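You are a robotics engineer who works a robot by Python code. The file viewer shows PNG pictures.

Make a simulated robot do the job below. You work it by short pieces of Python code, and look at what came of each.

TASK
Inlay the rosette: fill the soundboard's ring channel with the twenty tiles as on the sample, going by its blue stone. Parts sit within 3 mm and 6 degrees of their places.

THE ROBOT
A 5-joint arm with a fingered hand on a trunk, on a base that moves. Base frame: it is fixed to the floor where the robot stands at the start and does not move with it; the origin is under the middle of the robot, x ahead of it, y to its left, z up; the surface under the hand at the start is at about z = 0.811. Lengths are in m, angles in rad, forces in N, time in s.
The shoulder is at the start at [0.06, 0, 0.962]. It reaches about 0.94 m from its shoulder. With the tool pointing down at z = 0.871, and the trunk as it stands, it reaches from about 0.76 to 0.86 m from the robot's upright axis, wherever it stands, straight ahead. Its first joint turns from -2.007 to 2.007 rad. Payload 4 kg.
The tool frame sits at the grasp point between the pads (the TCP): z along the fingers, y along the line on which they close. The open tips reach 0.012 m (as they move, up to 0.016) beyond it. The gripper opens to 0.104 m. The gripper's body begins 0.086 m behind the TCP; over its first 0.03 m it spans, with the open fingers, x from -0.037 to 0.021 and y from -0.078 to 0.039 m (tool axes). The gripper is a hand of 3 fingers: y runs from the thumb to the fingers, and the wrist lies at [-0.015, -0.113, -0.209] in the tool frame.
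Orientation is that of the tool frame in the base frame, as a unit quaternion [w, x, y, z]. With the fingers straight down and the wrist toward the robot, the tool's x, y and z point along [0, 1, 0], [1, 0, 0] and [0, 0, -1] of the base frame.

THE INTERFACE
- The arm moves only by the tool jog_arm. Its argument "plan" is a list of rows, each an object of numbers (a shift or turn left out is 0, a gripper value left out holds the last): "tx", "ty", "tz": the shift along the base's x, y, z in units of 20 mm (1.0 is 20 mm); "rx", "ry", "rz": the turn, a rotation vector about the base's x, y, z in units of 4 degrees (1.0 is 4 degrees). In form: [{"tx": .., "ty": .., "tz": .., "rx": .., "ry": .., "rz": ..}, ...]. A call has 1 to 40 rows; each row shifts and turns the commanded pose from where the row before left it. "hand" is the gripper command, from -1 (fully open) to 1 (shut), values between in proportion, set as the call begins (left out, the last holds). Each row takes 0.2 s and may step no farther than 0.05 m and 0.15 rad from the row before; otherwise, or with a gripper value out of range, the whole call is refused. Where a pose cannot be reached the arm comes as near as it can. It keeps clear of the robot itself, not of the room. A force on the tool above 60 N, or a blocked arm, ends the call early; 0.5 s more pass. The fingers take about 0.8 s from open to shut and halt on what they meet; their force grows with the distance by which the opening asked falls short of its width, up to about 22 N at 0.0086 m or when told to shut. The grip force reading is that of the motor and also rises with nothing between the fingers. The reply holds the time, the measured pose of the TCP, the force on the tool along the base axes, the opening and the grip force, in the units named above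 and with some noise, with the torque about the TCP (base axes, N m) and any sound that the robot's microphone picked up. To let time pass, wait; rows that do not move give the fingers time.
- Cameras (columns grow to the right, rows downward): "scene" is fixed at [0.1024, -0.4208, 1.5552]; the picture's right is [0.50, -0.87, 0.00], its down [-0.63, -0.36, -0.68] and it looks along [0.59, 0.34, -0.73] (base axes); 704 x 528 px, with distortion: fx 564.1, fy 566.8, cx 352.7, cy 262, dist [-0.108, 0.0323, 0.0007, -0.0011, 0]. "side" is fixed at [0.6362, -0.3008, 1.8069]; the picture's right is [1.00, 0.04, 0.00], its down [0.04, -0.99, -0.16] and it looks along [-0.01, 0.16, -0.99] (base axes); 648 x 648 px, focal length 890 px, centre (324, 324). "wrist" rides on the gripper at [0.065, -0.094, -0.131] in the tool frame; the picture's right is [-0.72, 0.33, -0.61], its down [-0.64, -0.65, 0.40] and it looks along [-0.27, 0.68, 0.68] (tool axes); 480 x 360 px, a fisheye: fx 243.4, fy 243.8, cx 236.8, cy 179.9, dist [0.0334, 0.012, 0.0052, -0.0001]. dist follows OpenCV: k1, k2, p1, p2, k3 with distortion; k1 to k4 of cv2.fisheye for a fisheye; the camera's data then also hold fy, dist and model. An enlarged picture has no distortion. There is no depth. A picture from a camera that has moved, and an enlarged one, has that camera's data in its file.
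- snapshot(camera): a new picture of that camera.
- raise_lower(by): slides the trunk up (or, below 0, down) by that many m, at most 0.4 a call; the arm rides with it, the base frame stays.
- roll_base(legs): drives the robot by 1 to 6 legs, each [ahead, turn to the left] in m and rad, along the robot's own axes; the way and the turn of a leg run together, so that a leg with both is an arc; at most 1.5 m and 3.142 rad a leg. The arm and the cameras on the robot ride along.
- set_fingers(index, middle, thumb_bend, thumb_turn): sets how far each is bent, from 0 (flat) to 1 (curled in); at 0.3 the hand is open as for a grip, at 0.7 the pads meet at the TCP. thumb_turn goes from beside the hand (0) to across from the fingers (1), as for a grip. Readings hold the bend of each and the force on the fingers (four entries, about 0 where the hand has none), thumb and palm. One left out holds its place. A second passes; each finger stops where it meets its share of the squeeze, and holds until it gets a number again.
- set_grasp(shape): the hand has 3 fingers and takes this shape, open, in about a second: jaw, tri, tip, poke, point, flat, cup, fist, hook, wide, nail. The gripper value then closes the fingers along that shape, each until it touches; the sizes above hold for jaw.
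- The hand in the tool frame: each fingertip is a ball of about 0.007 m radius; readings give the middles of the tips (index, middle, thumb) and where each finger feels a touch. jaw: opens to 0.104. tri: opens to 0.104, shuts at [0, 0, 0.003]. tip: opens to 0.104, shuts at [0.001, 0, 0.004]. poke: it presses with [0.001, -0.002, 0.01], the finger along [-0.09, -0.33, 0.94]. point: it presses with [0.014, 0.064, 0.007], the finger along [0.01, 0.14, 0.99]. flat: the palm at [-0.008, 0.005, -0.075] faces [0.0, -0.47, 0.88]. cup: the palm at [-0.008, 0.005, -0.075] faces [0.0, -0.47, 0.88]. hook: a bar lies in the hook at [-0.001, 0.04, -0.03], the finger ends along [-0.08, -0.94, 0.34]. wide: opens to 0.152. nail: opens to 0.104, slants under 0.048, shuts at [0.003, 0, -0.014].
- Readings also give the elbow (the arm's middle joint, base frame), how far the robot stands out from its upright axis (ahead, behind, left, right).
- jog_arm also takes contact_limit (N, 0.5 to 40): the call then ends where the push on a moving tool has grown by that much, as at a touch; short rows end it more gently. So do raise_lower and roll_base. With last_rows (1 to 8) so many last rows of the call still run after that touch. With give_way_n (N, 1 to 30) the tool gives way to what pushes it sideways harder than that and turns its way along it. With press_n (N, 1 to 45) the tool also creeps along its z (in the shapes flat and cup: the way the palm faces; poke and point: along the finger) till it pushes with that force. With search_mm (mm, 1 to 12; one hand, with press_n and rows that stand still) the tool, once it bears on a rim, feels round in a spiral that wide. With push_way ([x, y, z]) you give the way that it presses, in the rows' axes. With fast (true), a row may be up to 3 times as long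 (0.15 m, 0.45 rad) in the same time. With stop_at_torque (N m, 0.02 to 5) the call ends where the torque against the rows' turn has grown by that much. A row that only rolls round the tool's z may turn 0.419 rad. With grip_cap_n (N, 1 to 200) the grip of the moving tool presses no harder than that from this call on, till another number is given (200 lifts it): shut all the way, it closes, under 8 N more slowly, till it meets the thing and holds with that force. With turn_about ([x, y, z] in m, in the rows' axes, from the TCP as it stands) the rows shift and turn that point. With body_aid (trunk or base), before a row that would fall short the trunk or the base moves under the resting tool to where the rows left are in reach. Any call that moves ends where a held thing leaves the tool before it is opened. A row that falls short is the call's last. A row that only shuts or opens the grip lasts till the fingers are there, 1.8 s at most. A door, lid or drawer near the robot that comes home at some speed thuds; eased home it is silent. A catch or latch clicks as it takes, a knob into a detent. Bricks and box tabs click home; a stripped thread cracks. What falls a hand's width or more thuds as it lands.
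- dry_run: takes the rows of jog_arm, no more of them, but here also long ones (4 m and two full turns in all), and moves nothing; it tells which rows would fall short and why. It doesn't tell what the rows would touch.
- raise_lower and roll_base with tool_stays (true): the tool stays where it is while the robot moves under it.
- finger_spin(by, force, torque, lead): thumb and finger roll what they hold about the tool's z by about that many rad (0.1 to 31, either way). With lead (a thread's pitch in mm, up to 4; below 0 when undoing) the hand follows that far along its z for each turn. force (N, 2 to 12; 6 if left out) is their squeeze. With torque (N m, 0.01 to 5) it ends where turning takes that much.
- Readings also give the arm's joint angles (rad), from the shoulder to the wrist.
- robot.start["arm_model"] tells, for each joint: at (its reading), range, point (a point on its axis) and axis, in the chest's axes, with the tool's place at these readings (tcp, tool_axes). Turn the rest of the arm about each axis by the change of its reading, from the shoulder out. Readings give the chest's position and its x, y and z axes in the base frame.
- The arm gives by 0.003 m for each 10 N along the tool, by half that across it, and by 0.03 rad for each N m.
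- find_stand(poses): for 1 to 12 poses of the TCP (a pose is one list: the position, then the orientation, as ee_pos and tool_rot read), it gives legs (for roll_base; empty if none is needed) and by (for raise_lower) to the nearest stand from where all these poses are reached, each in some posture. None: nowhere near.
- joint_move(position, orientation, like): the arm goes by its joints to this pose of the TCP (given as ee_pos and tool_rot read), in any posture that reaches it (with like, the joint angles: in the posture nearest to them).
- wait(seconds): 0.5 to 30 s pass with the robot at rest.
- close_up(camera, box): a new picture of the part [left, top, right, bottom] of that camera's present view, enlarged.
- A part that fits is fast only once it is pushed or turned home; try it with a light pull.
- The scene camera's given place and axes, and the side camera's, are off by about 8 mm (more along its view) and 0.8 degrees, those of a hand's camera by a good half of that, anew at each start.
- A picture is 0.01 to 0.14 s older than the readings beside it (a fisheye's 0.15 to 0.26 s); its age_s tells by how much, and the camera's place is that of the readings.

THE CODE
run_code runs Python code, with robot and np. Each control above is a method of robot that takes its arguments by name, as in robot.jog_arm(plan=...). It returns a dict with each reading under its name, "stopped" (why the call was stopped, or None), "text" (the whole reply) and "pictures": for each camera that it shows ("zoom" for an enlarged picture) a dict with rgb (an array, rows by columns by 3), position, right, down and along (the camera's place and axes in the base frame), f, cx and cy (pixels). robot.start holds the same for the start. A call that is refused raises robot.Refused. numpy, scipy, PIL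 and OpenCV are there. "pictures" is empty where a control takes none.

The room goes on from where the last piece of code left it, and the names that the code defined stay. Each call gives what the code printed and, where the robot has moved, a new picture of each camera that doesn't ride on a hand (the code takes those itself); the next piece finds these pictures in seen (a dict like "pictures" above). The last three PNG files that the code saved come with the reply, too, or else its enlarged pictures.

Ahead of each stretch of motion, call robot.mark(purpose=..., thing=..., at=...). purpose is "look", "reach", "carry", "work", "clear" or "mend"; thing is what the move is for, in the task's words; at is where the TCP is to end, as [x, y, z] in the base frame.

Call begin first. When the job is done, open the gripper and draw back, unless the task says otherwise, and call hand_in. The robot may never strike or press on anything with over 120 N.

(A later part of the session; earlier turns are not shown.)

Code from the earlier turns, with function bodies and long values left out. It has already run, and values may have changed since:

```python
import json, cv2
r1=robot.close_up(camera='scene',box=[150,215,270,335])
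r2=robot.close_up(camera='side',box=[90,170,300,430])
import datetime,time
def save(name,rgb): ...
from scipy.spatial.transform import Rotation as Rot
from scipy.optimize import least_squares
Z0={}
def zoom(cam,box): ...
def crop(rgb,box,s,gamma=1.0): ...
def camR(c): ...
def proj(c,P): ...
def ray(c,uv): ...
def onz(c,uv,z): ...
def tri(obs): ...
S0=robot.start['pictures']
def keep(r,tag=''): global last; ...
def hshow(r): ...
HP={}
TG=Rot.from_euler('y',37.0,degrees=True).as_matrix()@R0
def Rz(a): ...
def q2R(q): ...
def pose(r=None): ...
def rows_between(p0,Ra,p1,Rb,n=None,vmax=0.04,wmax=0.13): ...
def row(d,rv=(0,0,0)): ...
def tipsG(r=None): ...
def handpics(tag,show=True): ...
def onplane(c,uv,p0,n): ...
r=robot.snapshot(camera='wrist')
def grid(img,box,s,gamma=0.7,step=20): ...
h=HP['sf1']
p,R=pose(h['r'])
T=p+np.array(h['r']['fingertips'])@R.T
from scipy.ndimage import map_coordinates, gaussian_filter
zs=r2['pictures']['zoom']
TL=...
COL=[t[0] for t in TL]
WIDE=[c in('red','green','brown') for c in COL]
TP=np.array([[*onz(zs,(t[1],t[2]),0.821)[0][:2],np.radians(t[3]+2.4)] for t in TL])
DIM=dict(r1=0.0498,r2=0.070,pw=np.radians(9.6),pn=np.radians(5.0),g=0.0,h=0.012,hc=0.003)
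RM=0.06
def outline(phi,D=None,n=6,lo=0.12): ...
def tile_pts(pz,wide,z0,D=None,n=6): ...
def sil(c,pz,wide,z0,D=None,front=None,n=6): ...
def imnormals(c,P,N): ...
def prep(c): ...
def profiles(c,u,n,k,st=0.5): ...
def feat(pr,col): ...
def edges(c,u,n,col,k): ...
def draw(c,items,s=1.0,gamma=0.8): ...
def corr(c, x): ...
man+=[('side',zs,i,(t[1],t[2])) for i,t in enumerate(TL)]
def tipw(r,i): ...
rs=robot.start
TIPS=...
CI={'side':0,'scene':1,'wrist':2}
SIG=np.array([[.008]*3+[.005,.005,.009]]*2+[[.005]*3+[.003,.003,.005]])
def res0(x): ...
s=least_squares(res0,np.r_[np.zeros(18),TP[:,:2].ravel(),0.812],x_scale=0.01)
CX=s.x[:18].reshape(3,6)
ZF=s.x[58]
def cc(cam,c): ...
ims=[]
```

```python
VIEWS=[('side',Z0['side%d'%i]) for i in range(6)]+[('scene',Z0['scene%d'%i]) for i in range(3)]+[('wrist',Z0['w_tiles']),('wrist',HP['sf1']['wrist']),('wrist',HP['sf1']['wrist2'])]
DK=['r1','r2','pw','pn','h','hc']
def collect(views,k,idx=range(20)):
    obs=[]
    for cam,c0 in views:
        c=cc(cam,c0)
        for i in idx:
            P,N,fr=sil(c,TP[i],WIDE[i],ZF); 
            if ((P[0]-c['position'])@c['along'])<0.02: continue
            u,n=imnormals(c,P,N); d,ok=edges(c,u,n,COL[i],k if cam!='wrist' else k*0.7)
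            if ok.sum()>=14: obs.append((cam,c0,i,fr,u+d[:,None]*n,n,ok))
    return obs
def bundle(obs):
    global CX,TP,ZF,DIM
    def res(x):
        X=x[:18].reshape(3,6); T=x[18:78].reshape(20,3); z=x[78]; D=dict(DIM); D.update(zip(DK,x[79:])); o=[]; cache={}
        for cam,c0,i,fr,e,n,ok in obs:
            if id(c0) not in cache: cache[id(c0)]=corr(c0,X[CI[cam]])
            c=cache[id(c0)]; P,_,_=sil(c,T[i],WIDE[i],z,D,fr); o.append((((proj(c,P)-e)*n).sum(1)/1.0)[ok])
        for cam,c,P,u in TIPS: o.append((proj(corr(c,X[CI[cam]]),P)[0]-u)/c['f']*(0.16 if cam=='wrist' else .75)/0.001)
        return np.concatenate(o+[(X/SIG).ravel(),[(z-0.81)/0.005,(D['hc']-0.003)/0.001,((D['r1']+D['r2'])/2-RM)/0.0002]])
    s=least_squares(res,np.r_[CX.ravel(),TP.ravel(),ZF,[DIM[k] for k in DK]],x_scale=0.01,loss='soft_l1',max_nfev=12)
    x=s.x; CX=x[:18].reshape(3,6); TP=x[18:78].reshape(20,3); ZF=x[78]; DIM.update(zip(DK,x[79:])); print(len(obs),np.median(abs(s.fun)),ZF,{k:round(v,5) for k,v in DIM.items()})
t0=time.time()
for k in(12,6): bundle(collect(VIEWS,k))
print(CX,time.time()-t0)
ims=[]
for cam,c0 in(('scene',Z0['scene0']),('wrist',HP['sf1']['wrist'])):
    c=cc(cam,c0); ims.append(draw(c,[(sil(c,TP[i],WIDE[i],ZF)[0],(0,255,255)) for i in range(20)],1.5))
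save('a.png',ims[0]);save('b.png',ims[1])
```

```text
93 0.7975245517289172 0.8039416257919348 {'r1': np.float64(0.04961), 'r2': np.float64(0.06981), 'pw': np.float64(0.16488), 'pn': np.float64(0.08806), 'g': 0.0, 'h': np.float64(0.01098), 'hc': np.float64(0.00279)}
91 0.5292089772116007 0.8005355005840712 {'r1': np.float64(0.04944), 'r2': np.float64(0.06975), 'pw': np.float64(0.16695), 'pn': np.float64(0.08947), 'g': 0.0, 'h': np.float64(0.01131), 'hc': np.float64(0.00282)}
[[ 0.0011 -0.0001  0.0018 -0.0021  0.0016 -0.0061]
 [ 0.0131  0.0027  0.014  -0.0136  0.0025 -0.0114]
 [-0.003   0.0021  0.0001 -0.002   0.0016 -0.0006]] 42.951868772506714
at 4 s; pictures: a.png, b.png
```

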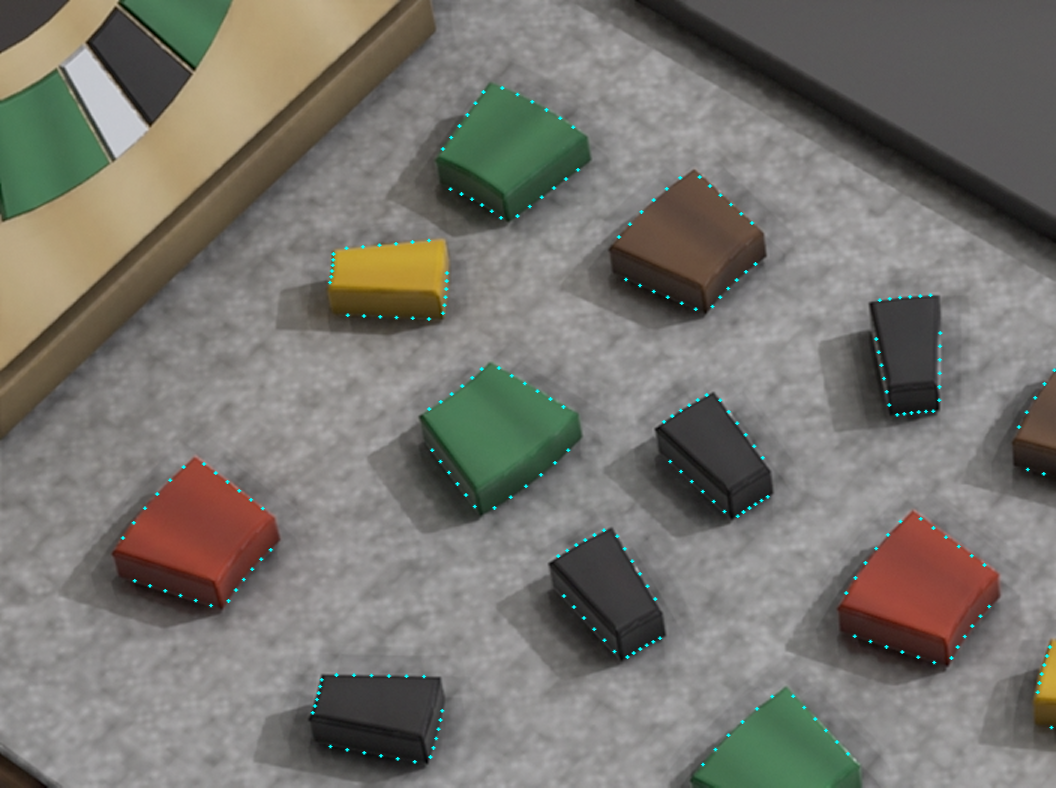

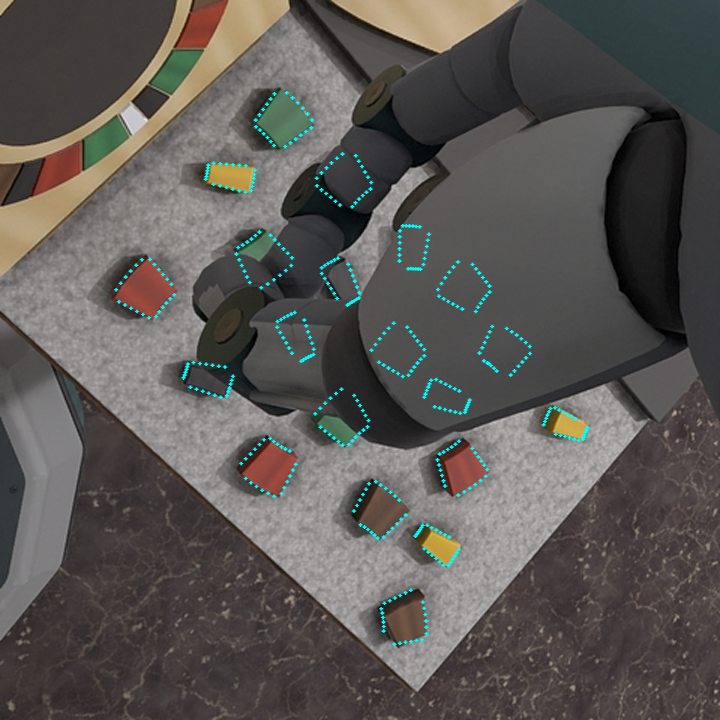

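```python
def gn(res,x,it=8,eps=1e-6,nrob=None,c=1.5,verbose=False):
    x=x.copy()
    for k in range(it):
        f=res(x); J=np.empty((len(f),len(x)))
        for j in range(len(x)):
            y=x.copy(); y[j]+=eps; J[:,j]=(res(y)-f)/eps
        for _ in range(6):
            if _==0: g=f.copy()
            w=1/(1+(g/c)**2)
            if nrob is not None: w[nrob:]=1
            Hh=(J*w[:,None]).T@J; dx=-np.linalg.solve(Hh+1e-6*np.eye(len(x)),(J*w[:,None]).T@f); g=f+J@dx
        x+=dx
        if abs(dx).max()<2e-5: break
    return x,res(x),np.linalg.inv(Hh+1e-6*np.eye(len(x)))
def bundle(obs):
    global CX,TP,ZF,DIM,COV
    views=[]; 
    for o in obs:
        if not any(o[1] is v[1] for v in views): views.append((o[0],o[1]))
    vi=np.concatenate([np.full(o[6].sum(),[v[1] is o[1] for v in views].index(True)) for o in obs])
    ti=np.concatenate([np.full(o[6].sum(),o[2]) for o in obs]); pi=np.concatenate([np.where(o[6])[0] for o in obs])
    fr=np.concatenate([o[3][o[6]] for o in obs]); E=np.vstack([o[4][o[6]] for o in obs]); Nn=np.vstack([o[5][o[6]] for o in obs])
    wi=np.array(WIDE)[ti]; sel=[np.where(vi==j)[0] for j in range(len(views))]
    Rv=[camR(v[1]) for v in views]
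    wkeys=sorted({tuple(v[1]['position']) for v in views if v[0]=='wrist'}); wk=[wkeys.index(tuple(v[1]['position'])) if v[0]=='wrist' else -1 for v in views]
    def pj(c,Rc,x,P):
        q=(P-c['position']-Rc@x[3:])@(Rc@Rot.from_rotvec(x[:3]).as_matrix()); return q[:,:2]/q[:,2:]*c['f']+[c['cx'],c['cy']]
    TR=[camR(t[1]) for t in TIPS]
    def res(x):
        X=x[:18].reshape(3,6); T=x[18:78].reshape(20,3); z=x[78]; D=dict(DIM); D.update(zip(DK,x[79:85])); Wp=x[85:].reshape(-1,6)
        L=np.where(wi[:,None],outline(D['pw'],D)[0][pi],outline(D['pn'],D)[0][pi]); c_,s_=np.cos(T[ti,2]),np.sin(T[ti,2])
        P=np.c_[T[ti,0]+c_*L[:,0]-s_*L[:,1],T[ti,1]+s_*L[:,0]+c_*L[:,1],z+np.where(fr,D['hc'],D['h'])]
        o=np.empty(len(P))
        for j,(cam,c) in enumerate(views):
            k=sel[j]; o[k]=((pj(c,Rv[j],X[CI[cam]]+(Wp[wk[j]] if wk[j]>=0 else 0),P[k])-E[k])*Nn[k]).sum(1)/0.8
        t=[(pj(c,Rc,X[CI[cam]],P_[None])[0]-u)/c['f']*(0.16 if cam=='wrist' else .75)/0.0008 for (cam,c,P_,u),Rc in zip(TIPS,TR)]
        return np.concatenate([o]+t+[(X/SIG).ravel(),(Wp/np.array([.001]*3+[.0004]*3)).ravel(),[(z-0.808)/0.008,(D['hc']-0.003)/0.0005,((D['r1']+D['r2'])/2-RM)/0.00002]])
    x,f,COV=gn(res,np.r_[CX.ravel(),TP.ravel(),ZF,[DIM[k] for k in DK],np.zeros(6*len(wkeys))],it=5,nrob=len(E))
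    CX=x[:18].reshape(3,6); TP=x[18:78].reshape(20,3); ZF=x[78]; DIM.update(zip(DK,x[79:85]))
    print(len(obs),np.median(abs(f[:len(E)])),'ZF',ZF,np.sqrt(COV[78,78]),{k:round(float(v),5) for k,v in DIM.items()}); print('tips',f[len(E):len(E)+2*len(TIPS)].round(1)); print(x[85:].reshape(-1,6))
t0=time.time()
for k in(9,6,5): bundle(collect(VIEWS,k))
print(CX,time.time()-t0)
c=cc('wrist',HP['sf1']['wrist']); save('a.png',draw(c,[(sil(c,TP[i],WIDE[i],ZF)[0],(0,255,255)) for i in range(20)],2))
```

```text
90 0.6486379376760731 ZF 0.8023316639017998 0.0012412337794986772 {'r1': 0.04983, 'r2': 0.07017, 'pw': 0.16599, 'pn': 0.08838, 'g': 0.0, 'h': 0.01117, 'hc': 0.00298}
tips [-0.   1.3  0.4  0.9  0.5 -0.2  0.4  0.5  0.2 -0.5 -0.8  0.6 -1.1 -2.7  0.7  0.3  0.4 -1.1 -1.2  1.1]
[[ 0.0007  0.     -0.0004 -0.0001 -0.0002  0.0002]
 [-0.0005  0.0005  0.0002  0.0004 -0.     -0.0001]]
95 0.5678106384257272 ZF 0.8015458298758013 0.0012392018109461636 {'r1': 0.04979, 'r2': 0.07021, 'pw': 0.16646, 'pn': 0.08883, 'g': 0.0, 'h': 0.01121, 'hc': 0.00297}
tips [-0.1  1.2  0.3  0.8  0.5 -0.1  0.4  0.6  0.3 -0.5 -0.7  0.7 -1.1 -2.7  0.7  0.3  0.4 -1.1 -1.   1.1]
[[ 0.0006 -0.0001 -0.0003 -0.0001 -0.0002  0.0001]
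 [-0.0003  0.0004  0.0002  0.0004 -0.     -0.0001]]
89 0.5076160111572368 ZF 0.8017214897155233 0.0012423235453267632 {'r1': 0.04975, 'r2': 0.07024, 'pw': 0.16678, 'pn': 0.08892, 'g': 0.0, 'h': 0.01106, 'hc': 0.00298}
tips [-0.2  1.1  0.2  0.7  0.4 -0.1  0.3  0.7 -0.1 -0.3 -0.7  0.6 -1.1 -2.6  0.7  0.4  0.3 -1.  -1.1  1. ]
[[ 0.0004 -0.0001 -0.     -0.     -0.0002 -0.    ]
 [-0.0001  0.0005 -0.0001  0.0003 -0.      0.0001]]
[[ 0.0008 -0.0019 -0.0005 -0.0003  0.0004 -0.0039]
 [ 0.011  -0.      0.0125 -0.0116 -0.0001 -0.009 ]
 [-0.0007  0.0013 -0.0022 -0.0019  0.0026 -0.0008]] 2.978848695755005
at 4 s; pictures: a.png
```

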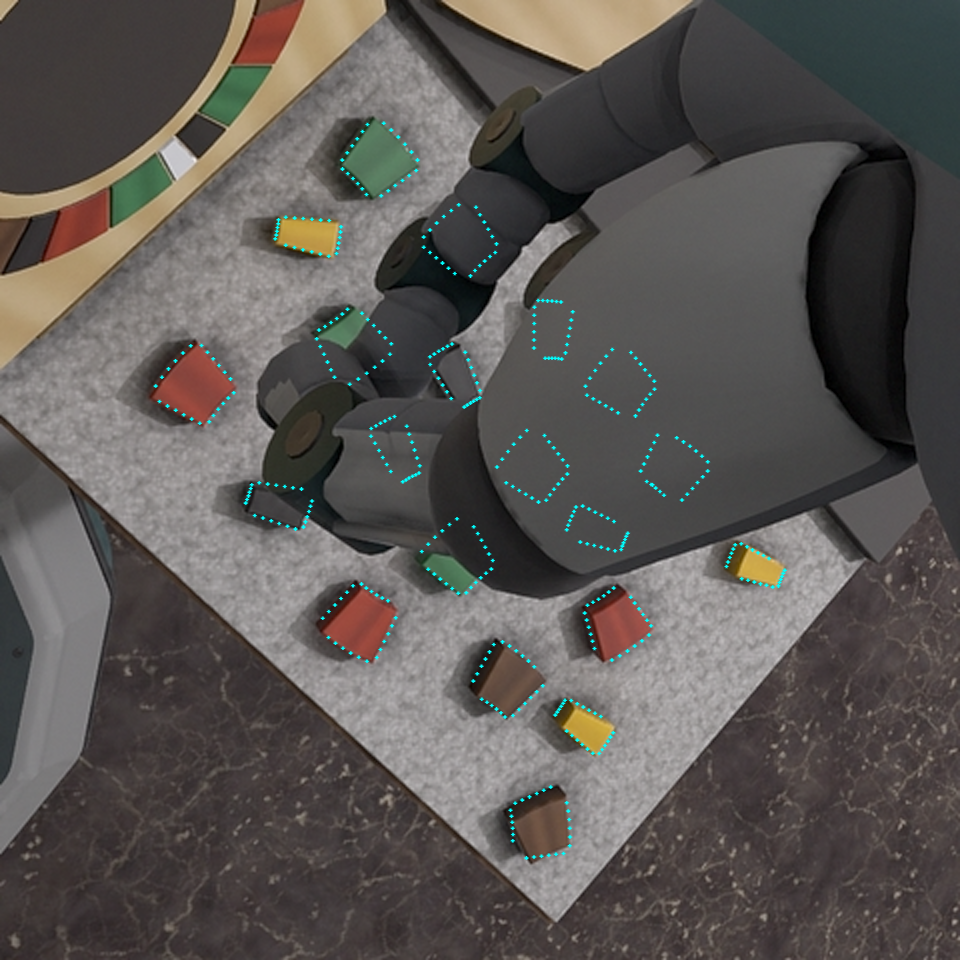

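```python
def joint(r,o1,o2,ax=np.array([0,1.,0])):
    p,R=pose(r); RG=R@TG.T
    def res(x):
        C=p+RG@x[:3]; a=RG@ax*x[3]
        return np.r_[proj(o1[0],C-a)[0]-o1[1],proj(o2[0],C+a)[0]-o2[1]]
    s=least_squares(res,[.02,0,.01,.009],x_scale=.01); return s.x*1000
h=HP['sf1']; cs,cw=cc('scene',h['scene2']),cc('wrist',h['wrist2'])
A=lambda *u:np.array(u,float)
print('tips',tipsG(h['r'])*1000)
print('idx DIP',joint(h['r'],(cs,A(570,562)/1.5),(cw,A(507,462)/2.5)))
print('mid PIP',joint(h['r'],(cs,A(742,480)/1.5),(cw,A(835,490)/2.5)))
print('th IP',joint(h['r'],(cs,A(382,562)/1.5),(cw,A(303,843)/2.5)))
p,R=pose(h['r']); RG=R@TG.T
for s_ in(.016,.018,.020): print('idx PIP',(onplane(cw,A(712,197)/2.5,p+RG@[0,s_,0],RG[:,1])-p)@RG*1000)
for s_ in(.006,.009,.012): print('th MCP',(onplane(cs,A(381,292)/1.5,p+RG@[0,s_,0],RG[:,1])-p)@RG*1000)
h=HP['nail55']; cs,cw=cc('scene',h['scene']),cc('wrist',h['wrist'])
print('nail tips',tipsG(h['r'])*1000, proj(cs,tipw(h['r'],0)),proj(cw,tipw(h['r'],0)))
print('idx DIP',joint(h['r'],(cs,A(491.7,357.3)),(cw,A(130+325/3,312/3))))
print('mid DIP',joint(h['r'],(cs,A(470,326)),(cw,A(130+405/3,535/3))))
print('th IP',joint(h['r'],(cs,A(312.7,378)),(cw,A(130+62/3,935/3))))
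p,R=pose(h['r']); RG=R@TG.T
for s_ in(.014,.016,.018): print('idx PIP',(onplane(cw,A(130+475/3,138/3),p+RG@[0,s_,0],RG[:,1])-p)@RG*1000)
```

```text
tips [[  5.9674   6.7      3.2665]
 [ 29.6551 -10.2     50.6528]
 [ -4.7097  14.       4.5507]]
idx DIP [21.966   8.8655  0.3224  8.2417]
mid PIP [34.9289 -9.3391 12.5364  9.336 ]
th IP [-7.8182  9.7613 25.8416  9.2055]
idx PIP [49.8993 16.     -6.5099]
idx PIP [47.8843 18.      0.5019]
idx PIP [45.8693 20.      7.5137]
th MCP [ 7.2927  6.     54.9268]
th MCP [10.0085  9.     51.5007]
th MCP [12.7243 12.     48.0747]
nail tips [[22.0416  2.4     0.67  ]
 [25.8523 -9.1    40.6214]
 [-7.2846  2.5    24.3966]] [[429.8774 369.0898]] [[235.8112 146.0532]]
idx DIP [32.9878  1.3382  0.3227  9.4562]
mid DIP [16.4753 -9.4315 29.8923 10.247 ]
th IP [-26.617   -0.6928  45.8396  10.7819]
idx PIP [54.6723 14.     12.1037]
idx PIP [52.3966 16.     18.1902]
idx PIP [50.1209 18.     24.2768]
at 4 s; pictures: none, as the robot has not moved
```

```python
cS,cC=cc('side',Z0['ring_side']),cc('scene',Z0['ring_scene'])
save('a.png',grid(Z0['ring_side']['rgb'],[0,0,648,648],1.6,0.9,step=50))
save('b.png',grid(Z0['ring_scene']['rgb'],[0,0,704,525],1.6,0.9,step=50))
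# the sample, flattened through its ring
smp=r1['pictures']['zoom']; cs=cc('scene',smp)
pts=np.array([(359,75),(446,104),(502,166),(525,263),(490,382),(395,456),(304,459),(222,402),(177,278),(204,172),(247,117),(326,78)],float)
pin=np.array([(359,133),(424,150),(461,195),(478,265),(454,352),(387,401),(320,401),(264,362),(234,276),(250,201),(283,165),(335,136)],float)
def ress(x):
    C=x[:3]; Rm=Rot.from_rotvec(x[3:6]).as_matrix(); n=Rm[:,2]
    return np.r_[[np.linalg.norm(onplane(cs,u,C,n)-C)-0.07 for u in pts],[np.linalg.norm(onplane(cs,u,C,n)-C)-x[6] for u in pin],1e-3*(Rm[2,0])]
s=least_squares(ress,[0.51,0.09,0.89,0.95,0,-0.1,0.05],x_scale=0.01); print(s.x,abs(s.fun).max())
SC=s.x[:3]; SR=Rot.from_rotvec(s.x[3:6]).as_matrix(); print(SR)
ang=np.radians(np.arange(0,360,0.1)); Pp=SC+0.06*(np.sin(ang)[:,None]*SR[:,0]+np.cos(ang)[:,None]*SR[:,1])
u=proj(cs,Pp); prof=np.stack([map_coordinates(smp['rgb'][...,j].astype(float),[u[:,1],u[:,0]],order=1) for j in range(3)],-1)
g=gaussian_filter(np.linalg.norm(np.roll(prof,-6,0)-np.roll(prof,6,0),axis=1),4,mode='wrap')
from scipy.signal import find_peaks
pk=find_peaks(np.r_[g,g],height=20,distance=50)[0]; pk=pk[(pk>=1800)&(pk<5400)]%3600; pk=np.sort(pk)
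for a,b in zip(pk,np.r_[pk[1:],pk[0]+3600]): print(a/10,(b-a)/10,prof[((a+b)//2)%3600].round())
```

```text
[ 0.495   0.0748  0.9104  1.0469 -0.0603 -0.1043  0.0494] 0.0009049127222085923
[[ 0.9934  0.0573 -0.0994]
 [-0.1148  0.4959 -0.8607]
 [ 0.      0.8665  0.4992]]
3.6 20.0 [118.  54.  48.]
23.6 11.9 [50. 51. 51.]
35.5 19.9 [ 61. 103.  71.]
55.4 9.9 [175. 132.  46.]
65.3 21.0 [74. 58. 51.]
86.3 6.9 [190. 192. 198.]
93.2 11.6 [186. 146.  45.]
104.8 19.7 [79. 59. 49.]
124.5 20.1 [114.  49.  42.]
144.6 19.6 [50. 87. 59.]
164.2 11.9 [44. 43. 44.]
176.1 6.9 [186. 188. 194.]
183.0 20.9 [52. 94. 63.]
203.9 19.1 [107.  44.  37.]
223.0 11.9 [43. 42. 43.]
234.9 20.2 [75. 55. 43.]
255.1 11.3 [173. 136.  37.]
266.4 7.1 [175. 178. 185.]
273.5 11.2 [39. 38. 39.]
284.7 21.0 [49. 89. 60.]
305.7 10.1 [166. 130.  37.]
315.8 19.9 [106.  45.  41.]
335.7 20.9 [74. 57. 49.]
356.6 7.0 [ 35.  69. 157.]
at 4 s; pictures: a.png, b.png
```

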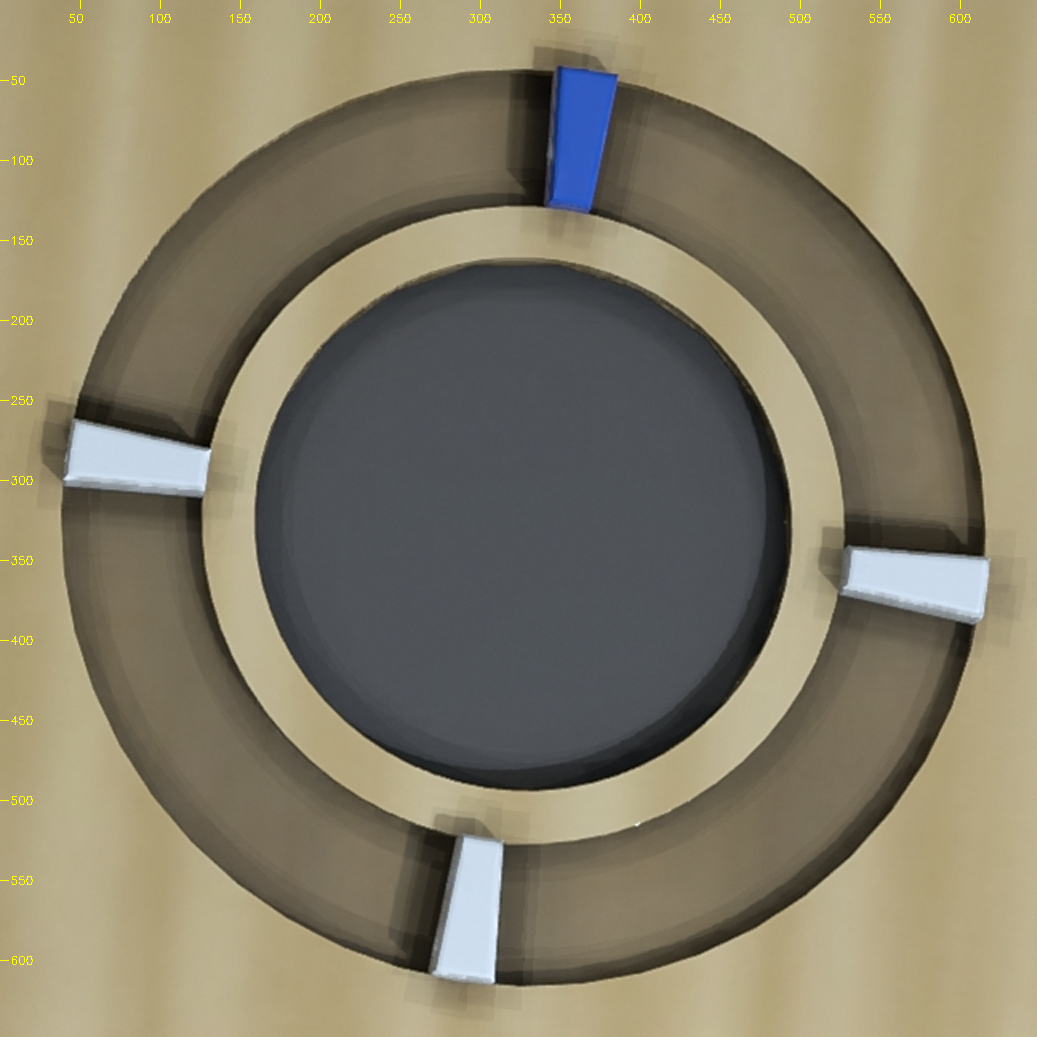

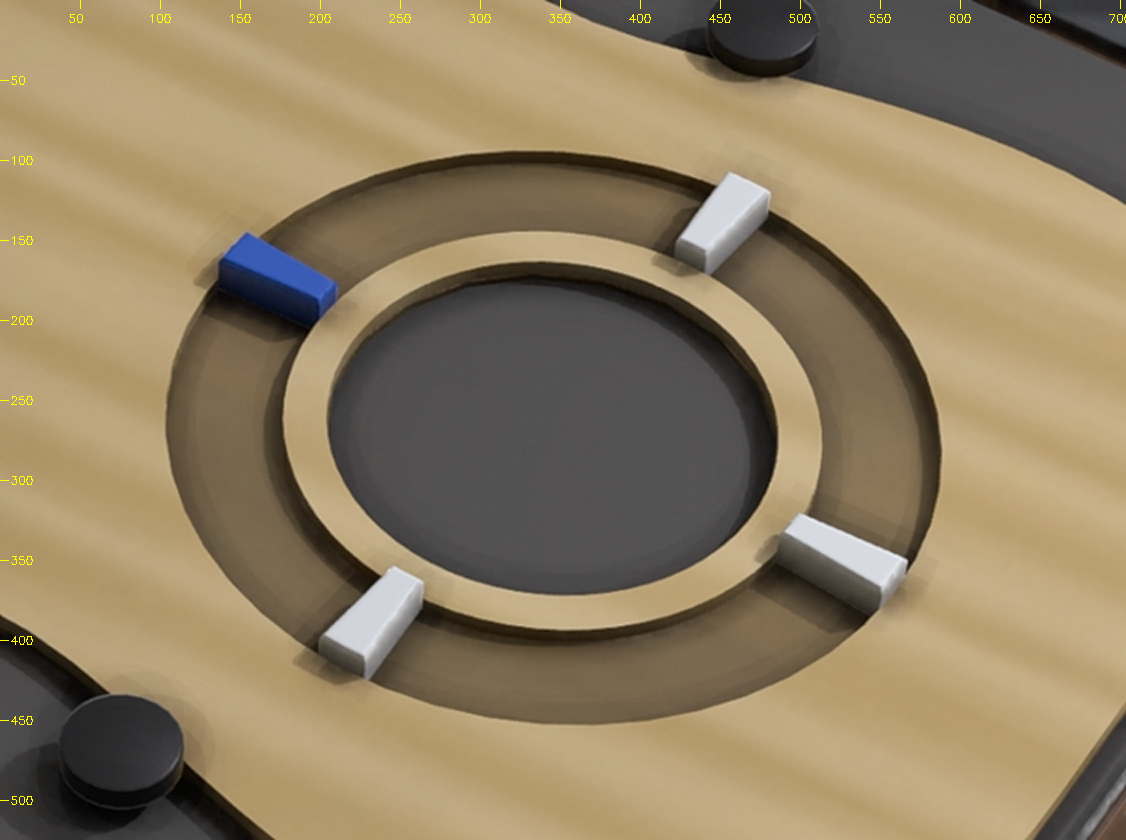

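```python
RING=dict(x=0.733,y=-0.170,z=0.815,ro=0.0708,ri=0.0492,rh=0.041,a=np.radians(84),hs=0.007,ps=np.radians(3.6))
RK=list(RING)
P0,_=tri([(cS,(326.5,328)),(cC,(346,267))]); RING.update(x=P0[0],y=P0[1],z=P0[2]); print(P0,_)
def ringpts(G,n=72):
    a=G['a']+np.radians((np.arange(n)+.5)*360/n); a=a[abs((np.degrees(a-G['a'])+45)%90-45)>9]; e=np.c_[np.cos(a),np.sin(a),0*a]; C=np.array([G['x'],G['y'],G['z']])
    P=np.vstack([C+G['ro']*e,C+G['ri']*e,C+G['rh']*e]); N=np.vstack([e,-e,e])   # N points to the light wood
    return P,N
def stonepts(G,k):
    D=dict(DIM,r1=G['ri']+.0002,r2=G['ro']-.0002,pw=G['ps'],h=G['hs']); a=G['a']-k*np.pi/2
    return tile_pts(np.array([G['x']+RM*np.cos(a),G['y']+RM*np.sin(a),a]),True,G['z'],D,n=5)
def gedges(c,u,n,k,fun,thr=0.03):
    s,pr,ok=profiles(c,u,n,k); f=fun(pr); g=(f[:,4:]-f[:,:-4]); ss=s[2:-2]
    i=np.clip(g.argmax(1),1,len(ss)-2); a=np.arange(len(u)); y0,y1,y2=g[a,i-1],g[a,i],g[a,i+1]
    d=ss[i]+0.5*np.clip(0.5*(y0-y2)/np.minimum(y0-2*y1+y2,-1e-9),-1,1)
    return d,ok&(y1>thr)&(abs(d)<k-1.5)
def ringobs(c,G,k):
    P,N=ringpts(G); u,n=imnormals(c,P,N); d,ok=gedges(c,u,n,k,lambda p:p[...,:2].mean(-1))
    Ps,Ns=map(np.vstack,zip(*[stonepts(G,j) for j in range(4)])); back=((c['position']-Ps)*Ns).sum(1)<0
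    us,ns=imnormals(c,Ps,Ns); ds,oks=gedges(c,us,ns,k,lambda p:(p[...,0]-p[...,2]),0.05)
    return np.vstack([u+d[:,None]*n,us+ds[:,None]*ns]),np.vstack([n,ns]),np.r_[ok,oks&back]
def ringall(G): return np.vstack([ringpts(G)[0]]+[stonepts(G,j)[0] for j in range(4)])
for k in(10,5,4):
    ob=[(c,*ringobs(c,RING,k)) for c in(cS,cC)]
    def res(x):
        G=dict(zip(RK,x)); P=ringall(G); o=[]
        for j,(c,e,n,ok) in enumerate(ob): o.append((((proj(c,P)+(x[-2:] if j else 0)-e)*n).sum(1))[ok])
        return np.concatenate(o+[x[-2:]/3])
    x,f,_=gn(res,np.r_[[RING[k_] for k_ in RK],0,0]); RING=dict(zip(RK,x)); print({a:round(float(b),5) for a,b in RING.items()},x[-2:],np.median(abs(f)))
print(np.degrees(RING['a']))
P,N=ringpts(RING); Pl=P-[0,0,0.004]
save('a.png',draw(cC,[(ringall(RING),(0,255,255)),(Pl,(255,0,0))],1.6))
for i in range(20): print(i,COL[i],TP[i,:2],round(np.degrees(TP[i,2]),1))
```

```text
[ 0.7284 -0.1705  0.8159] [np.float64(0.00012129521977708292), np.float64(0.00012129521977717401)]
{'x': 0.72832, 'y': -0.17001, 'z': 0.81647, 'ro': 0.07208, 'ri': 0.05015, 'rh': 0.04193, 'a': 1.46154, 'hs': 0.00517, 'ps': 0.06695} [ 0.4723 -0.6481] 0.15365824757409968
{'x': 0.72831, 'y': -0.17002, 'z': 0.81655, 'ro': 0.07208, 'ri': 0.05015, 'rh': 0.04193, 'a': 1.46165, 'hs': 0.00516, 'ps': 0.06716} [ 0.4368 -0.5174] 0.1501979661560954
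{'x': 0.7283, 'y': -0.17002, 'z': 0.81656, 'ro': 0.07207, 'ri': 0.05015, 'rh': 0.04193, 'a': 1.46167, 'hs': 0.00517, 'ps': 0.06718} [ 0.4318 -0.4828] 0.14887349725791404
83.74746465424809
0 red [ 0.4481 -0.0002] 89.3
1 red [ 0.4182 -0.1029] 184.2
2 red [ 0.5011 -0.1199] 88.6
3 red [ 0.4756 -0.1898] 247.5
4 green [0.5479 0.0016] -4.8
5 green [ 0.4924 -0.0341] 254.9
6 green [ 0.4578 -0.118 ] 79.7
7 green [ 0.5366 -0.1685] 3.9
8 brown [ 0.5465 -0.0411] 81.9
9 brown [ 0.5472 -0.1279] 91.8
10 brown [ 0.4332 -0.166 ] -0.3
11 brown [ 0.3976 -0.2168] -44.1
12 yellow [0.5119 0.0038] -59.0
13 yellow [ 0.4987 -0.1582] 107.4
14 yellow [ 0.437  -0.2056] -87.4
15 yellow [ 0.5289 -0.2274] 106.6
16 black [ 0.4335 -0.05  ] -67.4
17 black [ 0.474  -0.0721] 64.6
18 black [ 0.5082 -0.0724] 68.1
19 black [ 0.5449 -0.0908] 35.9
at 4 s; pictures: a.png
```

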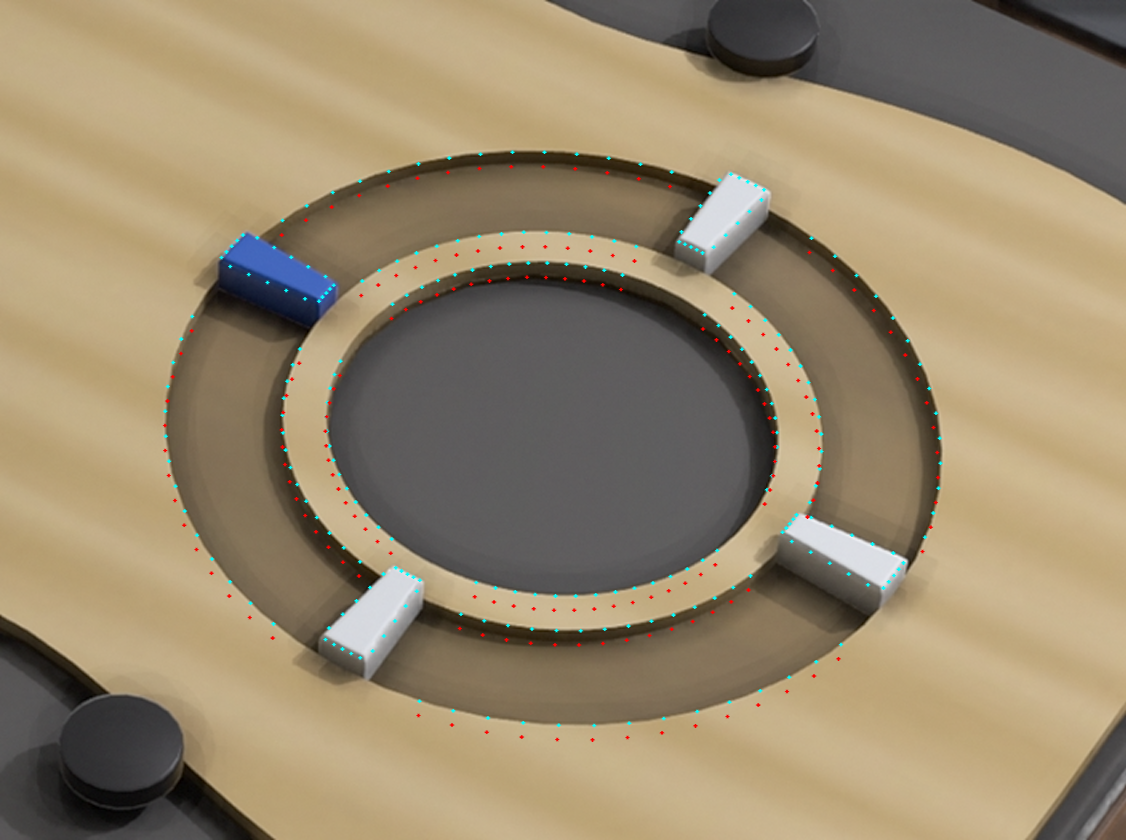

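```python
def ortho(c,x0,x1,y0,y1,z,st=0.0002,gray=False):
    X,Y=np.meshgrid(np.arange(x0,x1,st),np.arange(y1,y0,-st)); u=proj(c,np.c_[X.ravel(),Y.ravel(),np.full(X.size,z)]).astype(np.float32)
    im=cv2.remap(c['rgb'],u[:,0].reshape(X.shape),u[:,1].reshape(X.shape),cv2.INTER_CUBIC)
    return im.astype(np.float32).mean(-1) if gray else im
def bp(a): return gaussian_filter(a,2)-gaussian_filter(a,10)
for (ca,cb,box) in [(cc('side',Z0['side1']),cc('scene',Z0['scene0']),(0.468,0.498,-0.012,0.015)),(cc('side',Z0['side5']),cc('scene',Z0['scene1']),(0.50,0.545,-0.212,-0.188)),(cc('side',Z0['side0']),cc('wrist',HP['sf1']['wrist']),(0.468,0.498,-0.012,0.015))]:
    o=[]
    for z in np.arange(0.798,0.810,0.00025):
        a,b=bp(ortho(ca,*box,z,gray=True)),bp(ortho(cb,*box,z,gray=True)); o.append((np.corrcoef(a.ravel(),b.ravel())[0,1],z))
    print(sorted(o)[::-1][:3])
print('tile top',ZF+DIM['h'],'wall foot',ZF+DIM['hc'])
z1=zoom('wrist',[200,165,245,200]); z2=zoom('wrist',[170,195,215,230]); z3=zoom('wrist',[245,280,290,315]); z4=zoom('wrist',[260,245,325,290])
save('a.png',crop(np.vstack([np.hstack([z1['rgb'],z2['rgb']]),np.hstack([z3['rgb'],z4['rgb']])]),[0,0,960,720],1.3,0.7))
```

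```text
[(np.float64(0.9872554178997455), np.float64(0.8042499999999994)), (np.float64(0.9846612236450136), np.float64(0.8039999999999994)), (np.float64(0.9549760498698185), np.float64(0.8044999999999993))]
[(np.float64(0.9624363548273818), np.float64(0.8039999999999994)), (np.float64(0.9557711896561448), np.float64(0.8037499999999994)), (np.float64(0.9406124944281525), np.float64(0.8042499999999994))]
[(np.float64(0.9311668552827647), np.float64(0.8024999999999995)), (np.float64(0.9235841652596157), np.float64(0.8027499999999995)), (np.float64(0.9174357069167051), np.float64(0.8022499999999996))]
tile top 0.8127792289767436 wall foot 0.8046969642853452
at 4 s; pictures: a.png
```

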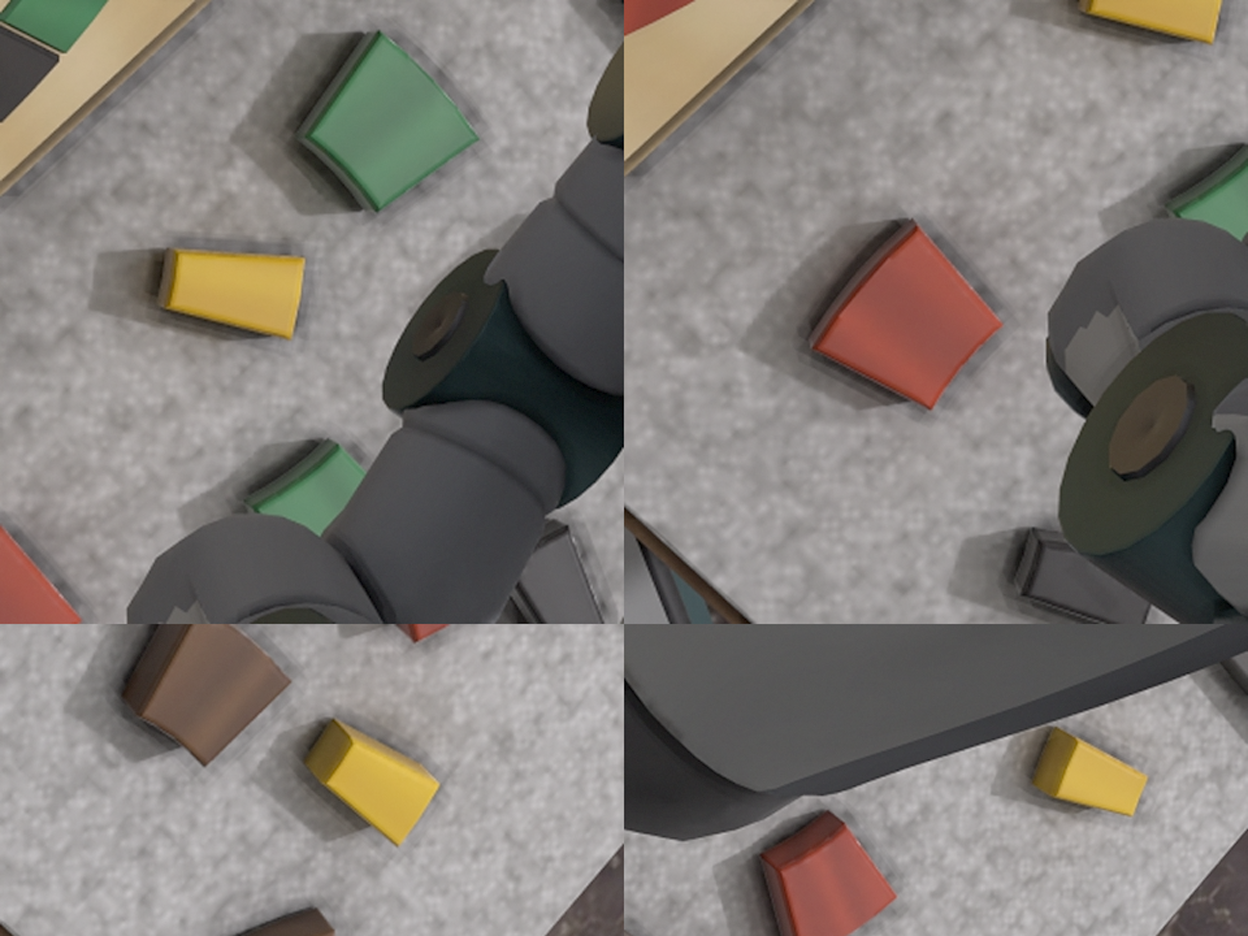

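```python
from scipy.optimize import linear_sum_assignment
import itertools
ZF=ZF+DIM['hc']-0.0004; DIM.update(h=0.0082,hc=0.0002,r1=0.05076,r2=0.07124,pw=0.16678*60/61,pn=0.08892*60/61); RM=0.061
ORDER='red black green yellow brown | yellow brown red green black | green red black brown yellow | black green yellow red brown'.split()
SL=[]; a=3.75
for o in ORDER:
    if o=='|': a+=7.5; continue
    w=20 if o in('red','green','brown') else 11.25; SL.append((o,a+w/2)); a+=w
def slot(j):
    a=RING['a']-np.radians(SL[j][1]); return np.array([RING['x']+RM*np.cos(a),RING['y']+RM*np.sin(a),a])
wrap=lambda a:(a+np.pi)%(2*np.pi)-np.pi
WG=TG@np.array([-0.0153,-0.113,-0.209]); print('wrist in G',WG)
PIN=np.array([-0.0105,0.0033,0.007]); PYAW=np.radians(11)
def Ry(a): return Rot.from_euler('y',a).as_matrix()
def handR(P,yaw,lam,sh,pin=None):
    # upright-frame rotation whose roll axis lies in the arm's plane; point pin (G) is at P
    pin=PIN if pin is None else pin; az=np.arctan2(P[1]-sh[1],P[0]-sh[0])
    for _ in range(4):
        RG=Rz(az)@Ry(-lam)@Rz(yaw-az); W=P+RG@(WG-pin); az=np.arctan2(W[1]-sh[1],W[0]-sh[0])
    return Rz(az)@Ry(-lam)@Rz(yaw-az),wrap(yaw-az),np.linalg.norm(W-sh)
lams=np.radians(np.arange(-26,26.1,1.0))
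def opts(pz,side,sh,z):
    yaw=pz[2]+(0 if side>0 else np.pi)-PYAW; P=np.array([pz[0],pz[1],z])
    _,psi,_=handR(P,yaw,0,sh); az=yaw-psi; W0=P+Rz(yaw)@(WG-PIN); r0=np.linalg.norm((W0-sh)[:2])
    reach=np.hypot(r0-0.23*np.sin(lams),W0[2]+0.03-sh[2])
    return psi,np.degrees(lams)*np.cos(psi+PYAW),-np.degrees(lams)*np.sin(psi+PYAW),reach
def pair(o1,o2):
    if max(abs(o1[0]),abs(o2[0]))>2.93: return 99,None
    d1,a1,d2,a2=o1[1][:,None],o1[2][:,None],o2[1][None],o2[2][None]
    c=(np.minimum(d1-12,0)/2)**2+(np.maximum(d1-12,0)/3)**2+(a1/20)**2+((d2-d1)/4)**2+((a2-a1)/9)**2+(a2/25)**2+99*(o1[3][:,None]>0.68)+99*(o2[3][None]>0.68)
    k=np.unravel_index(c.argmin(),c.shape)
    return c[k],(lams[k[0]],lams[k[1]],o1[1][k[0]],o1[2][k[0]],o2[1][k[1]],o2[2][k[1]],np.degrees(o1[0]),np.degrees(o2[0]))
STANDS={'here':(0.06,0),'fwd':(0.11,-0.01),'c0':(0.08,-0.3),'c1':(0.16,-0.45),'c2':(0.27,-0.56),'l0':(0.42,-0.61),'l1':(0.56,-0.60),'l2':(0.70,-0.61),'l3':(0.82,-0.62)}
CT={}
for s_,xy in STANDS.items():
    sh=np.array([*xy,0.962]); C=np.full((20,20,2),999.); I={}
    for k,side in enumerate((1,-1)):
        O1=[opts(TP[i],side,sh,0.812) for i in range(20)]; O2=[opts(slot(j),side,sh,0.824) for j in range(20)]
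        for i in range(20):
            for j in range(20):
                if COL[i]==SL[j][0]: C[i,j,k],I[i,j,k]=pair(O1[i],O2[j])
    CT[s_]=(C,I)
out=[]
for n in(1,2,3):
    o=[]
    for cmb in itertools.combinations(STANDS,n):
        C=np.min([CT[s_][0].min(2) for s_ in cmb],0); a,b=linear_sum_assignment(C**2); o.append((round((C[a,b]**2).sum(),1),round(C[a,b].max(),1),round(C[a,b].mean(),2),cmb))
    print(sorted(o)[:4])
def showplan(cmb):
    Cs=np.array([CT[s_][0] for s_ in cmb]); C=Cs.min((0,3)); a,b=linear_sum_assignment(C**2)
    for i,j in zip(a,b):
        s_,k=np.unravel_index(Cs[:,i,j].argmin(),(len(cmb),2)); print(i,COL[i],'->',j,cmb[s_],'side',k,Cs[s_,i,j].round(1),np.round(CT[cmb[s_]][1][i,j,k][2:],0))
showplan(sorted(o)[0][3])
```

```text
wrist in G [ 0.0355 -0.0153  0.2349]
[(np.float64(261.1), np.float64(7.6), np.float64(2.75), ('l2',)), (np.float64(266.3), np.float64(8.7), np.float64(2.75), ('c2',)), (np.float64(399.2), np.float64(12.4), np.float64(3.37), ('l3',)), (np.float64(960.7), np.float64(21.3), np.float64(4.53), ('c1',))]
[(np.float64(72.8), np.float64(4.6), np.float64(1.35), ('fwd', 'l1')), (np.float64(74.8), np.float64(5.8), np.float64(1.37), ('fwd', 'l2')), (np.float64(76.8), np.float64(5.1), np.float64(1.38), ('c0', 'l0')), (np.float64(80.5), np.float64(5.7), np.float64(1.36), ('c0', 'l1'))]
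[(np.float64(40.4), np.float64(3.5), np.float64(1.01), ('fwd', 'c2', 'l2')), (np.float64(42.2), np.float64(4.2), np.float64(1.05), ('fwd', 'c0', 'l1')), (np.float64(43.9), np.float64(3.5), np.float64(1.08), ('fwd', 'c2', 'l3')), (np.float64(44.5), np.float64(4.2), np.float64(1.09), ('fwd', 'c1', 'l1'))]
0 red -> 0 l2 side 0 [0.1 4. ] [ 12.   4.  13.   2. -31. -21.]
1 red -> 7 l2 side 0 [2.4 4.9] [  11.  -21.   12.  -15.   52. -140.]
2 red -> 18 l2 side 0 [1.4 1.9] [ 11.   4.  11.  -6. -30.  17.]
3 red -> 11 c2 side 1 [99.  0.] [12. -2. 12. -3. -2.  2.]
4 green -> 8 fwd side 0 [1.8 8. ] [ 11.   0.   9.  10. -14. -59.]
5 green -> 2 c2 side 1 [99.   0.2] [ 12.  -2.  11.   1.  -1. 165.]
6 green -> 10 l2 side 0 [0.2 1. ] [ 12.   7.  12.   6. -43. 144.]
7 green -> 16 fwd side 1 [1.4 0.9] [  12.   -5.   12.    3. -168.  -26.]
8 brown -> 4 c2 side 0 [ 1.4 99. ] [ 11.  -4.  10.   5.  10. -37.]
9 brown -> 19 l2 side 0 [ 0.3 99. ] [ 12.   2.  12.  -2. -23.   1.]
10 brown -> 13 fwd side 1 [0.3 0.3] [  12.   -5.   11.   -8. -167.   25.]
11 brown -> 6 fwd side 0 [0.7 6.2] [ 13.   1.  16.   3. -15. -23.]
12 yellow -> 17 l2 side 1 [99.   0.8] [  12.   -3.   10.   -9.    4. -148.]
13 yellow -> 3 l2 side 0 [2.  3.1] [ 11.   1.   8.  10. -14. -62.]
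14 yellow -> 5 c2 side 0 [3.5 4.9] [  11.   -5.    7.    8. -164.  -58.]
15 yellow -> 14 fwd side 1 [99.   2.7] [ 11.  10.  10.  -4. -51.  10.]
16 black -> 9 l2 side 1 [99.   0.1] [ 12.   0.  12.  -2. -11.  -0.]
17 black -> 12 c2 side 1 [0.1 0. ] [ 12.   1.  12.   1. 163. -15.]
18 black -> 1 c2 side 0 [ 0.1 99. ] [12. -1. 12. -3. -5.  3.]
19 black -> 15 c2 side 1 [3.3 1.5] [ 11.   6.   9.  13. 141. -67.]
at 4 s; pictures: none, as the robot has not moved
```

```python
robot.mark(purpose='reach',thing='first tile (open the thumb for the pinch)',at=list(map(float,last['ee_pos'])))
r=keep(robot.set_fingers(index=0.73,thumb_bend=0.52,thumb_turn=0.9),'sf2'); hshow(r); print(tipsG()*1000, r['ee_pos'], r['tool_rot'])
time.sleep(0.4)
h=HP['sf2']=dict(r=r,scene2=zoom('scene',[185,190,265,260]),wrist2=zoom('wrist',[170,140,300,280]))
cs,cw=cc('scene',h['scene2']),cc('wrist',h['wrist2']); T=np.array([tipw(r,i) for i in range(3)])
save('a.png',draw(cs,[(T,(0,255,255))],1.5,0.6)); save('b.png',draw(cw,[(T,(0,255,255))],2.5,0.6))
```

```text
stopped None bend [0.73, 1.0, 0.55, 0.93] w 0.0185 F [0.1, 0.0, 0.1, 0.1, 0.0, 0.1]
[[ 0.0051  0.0005 -0.0003]
 [-0.0102 -0.0068 -0.0583]
 [ 0.0147 -0.0324  0.002 ]]
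[[  0.5799   5.1     -0.0613]
 [ 29.6551 -10.2     50.6528]
 [-27.0794  14.7     17.9015]] [0.4803, 0.0155, 1.0115] [-0.223, 0.671, 0.671, -0.223]
at 5 s; pictures: scene, side, a.png, b.png
```

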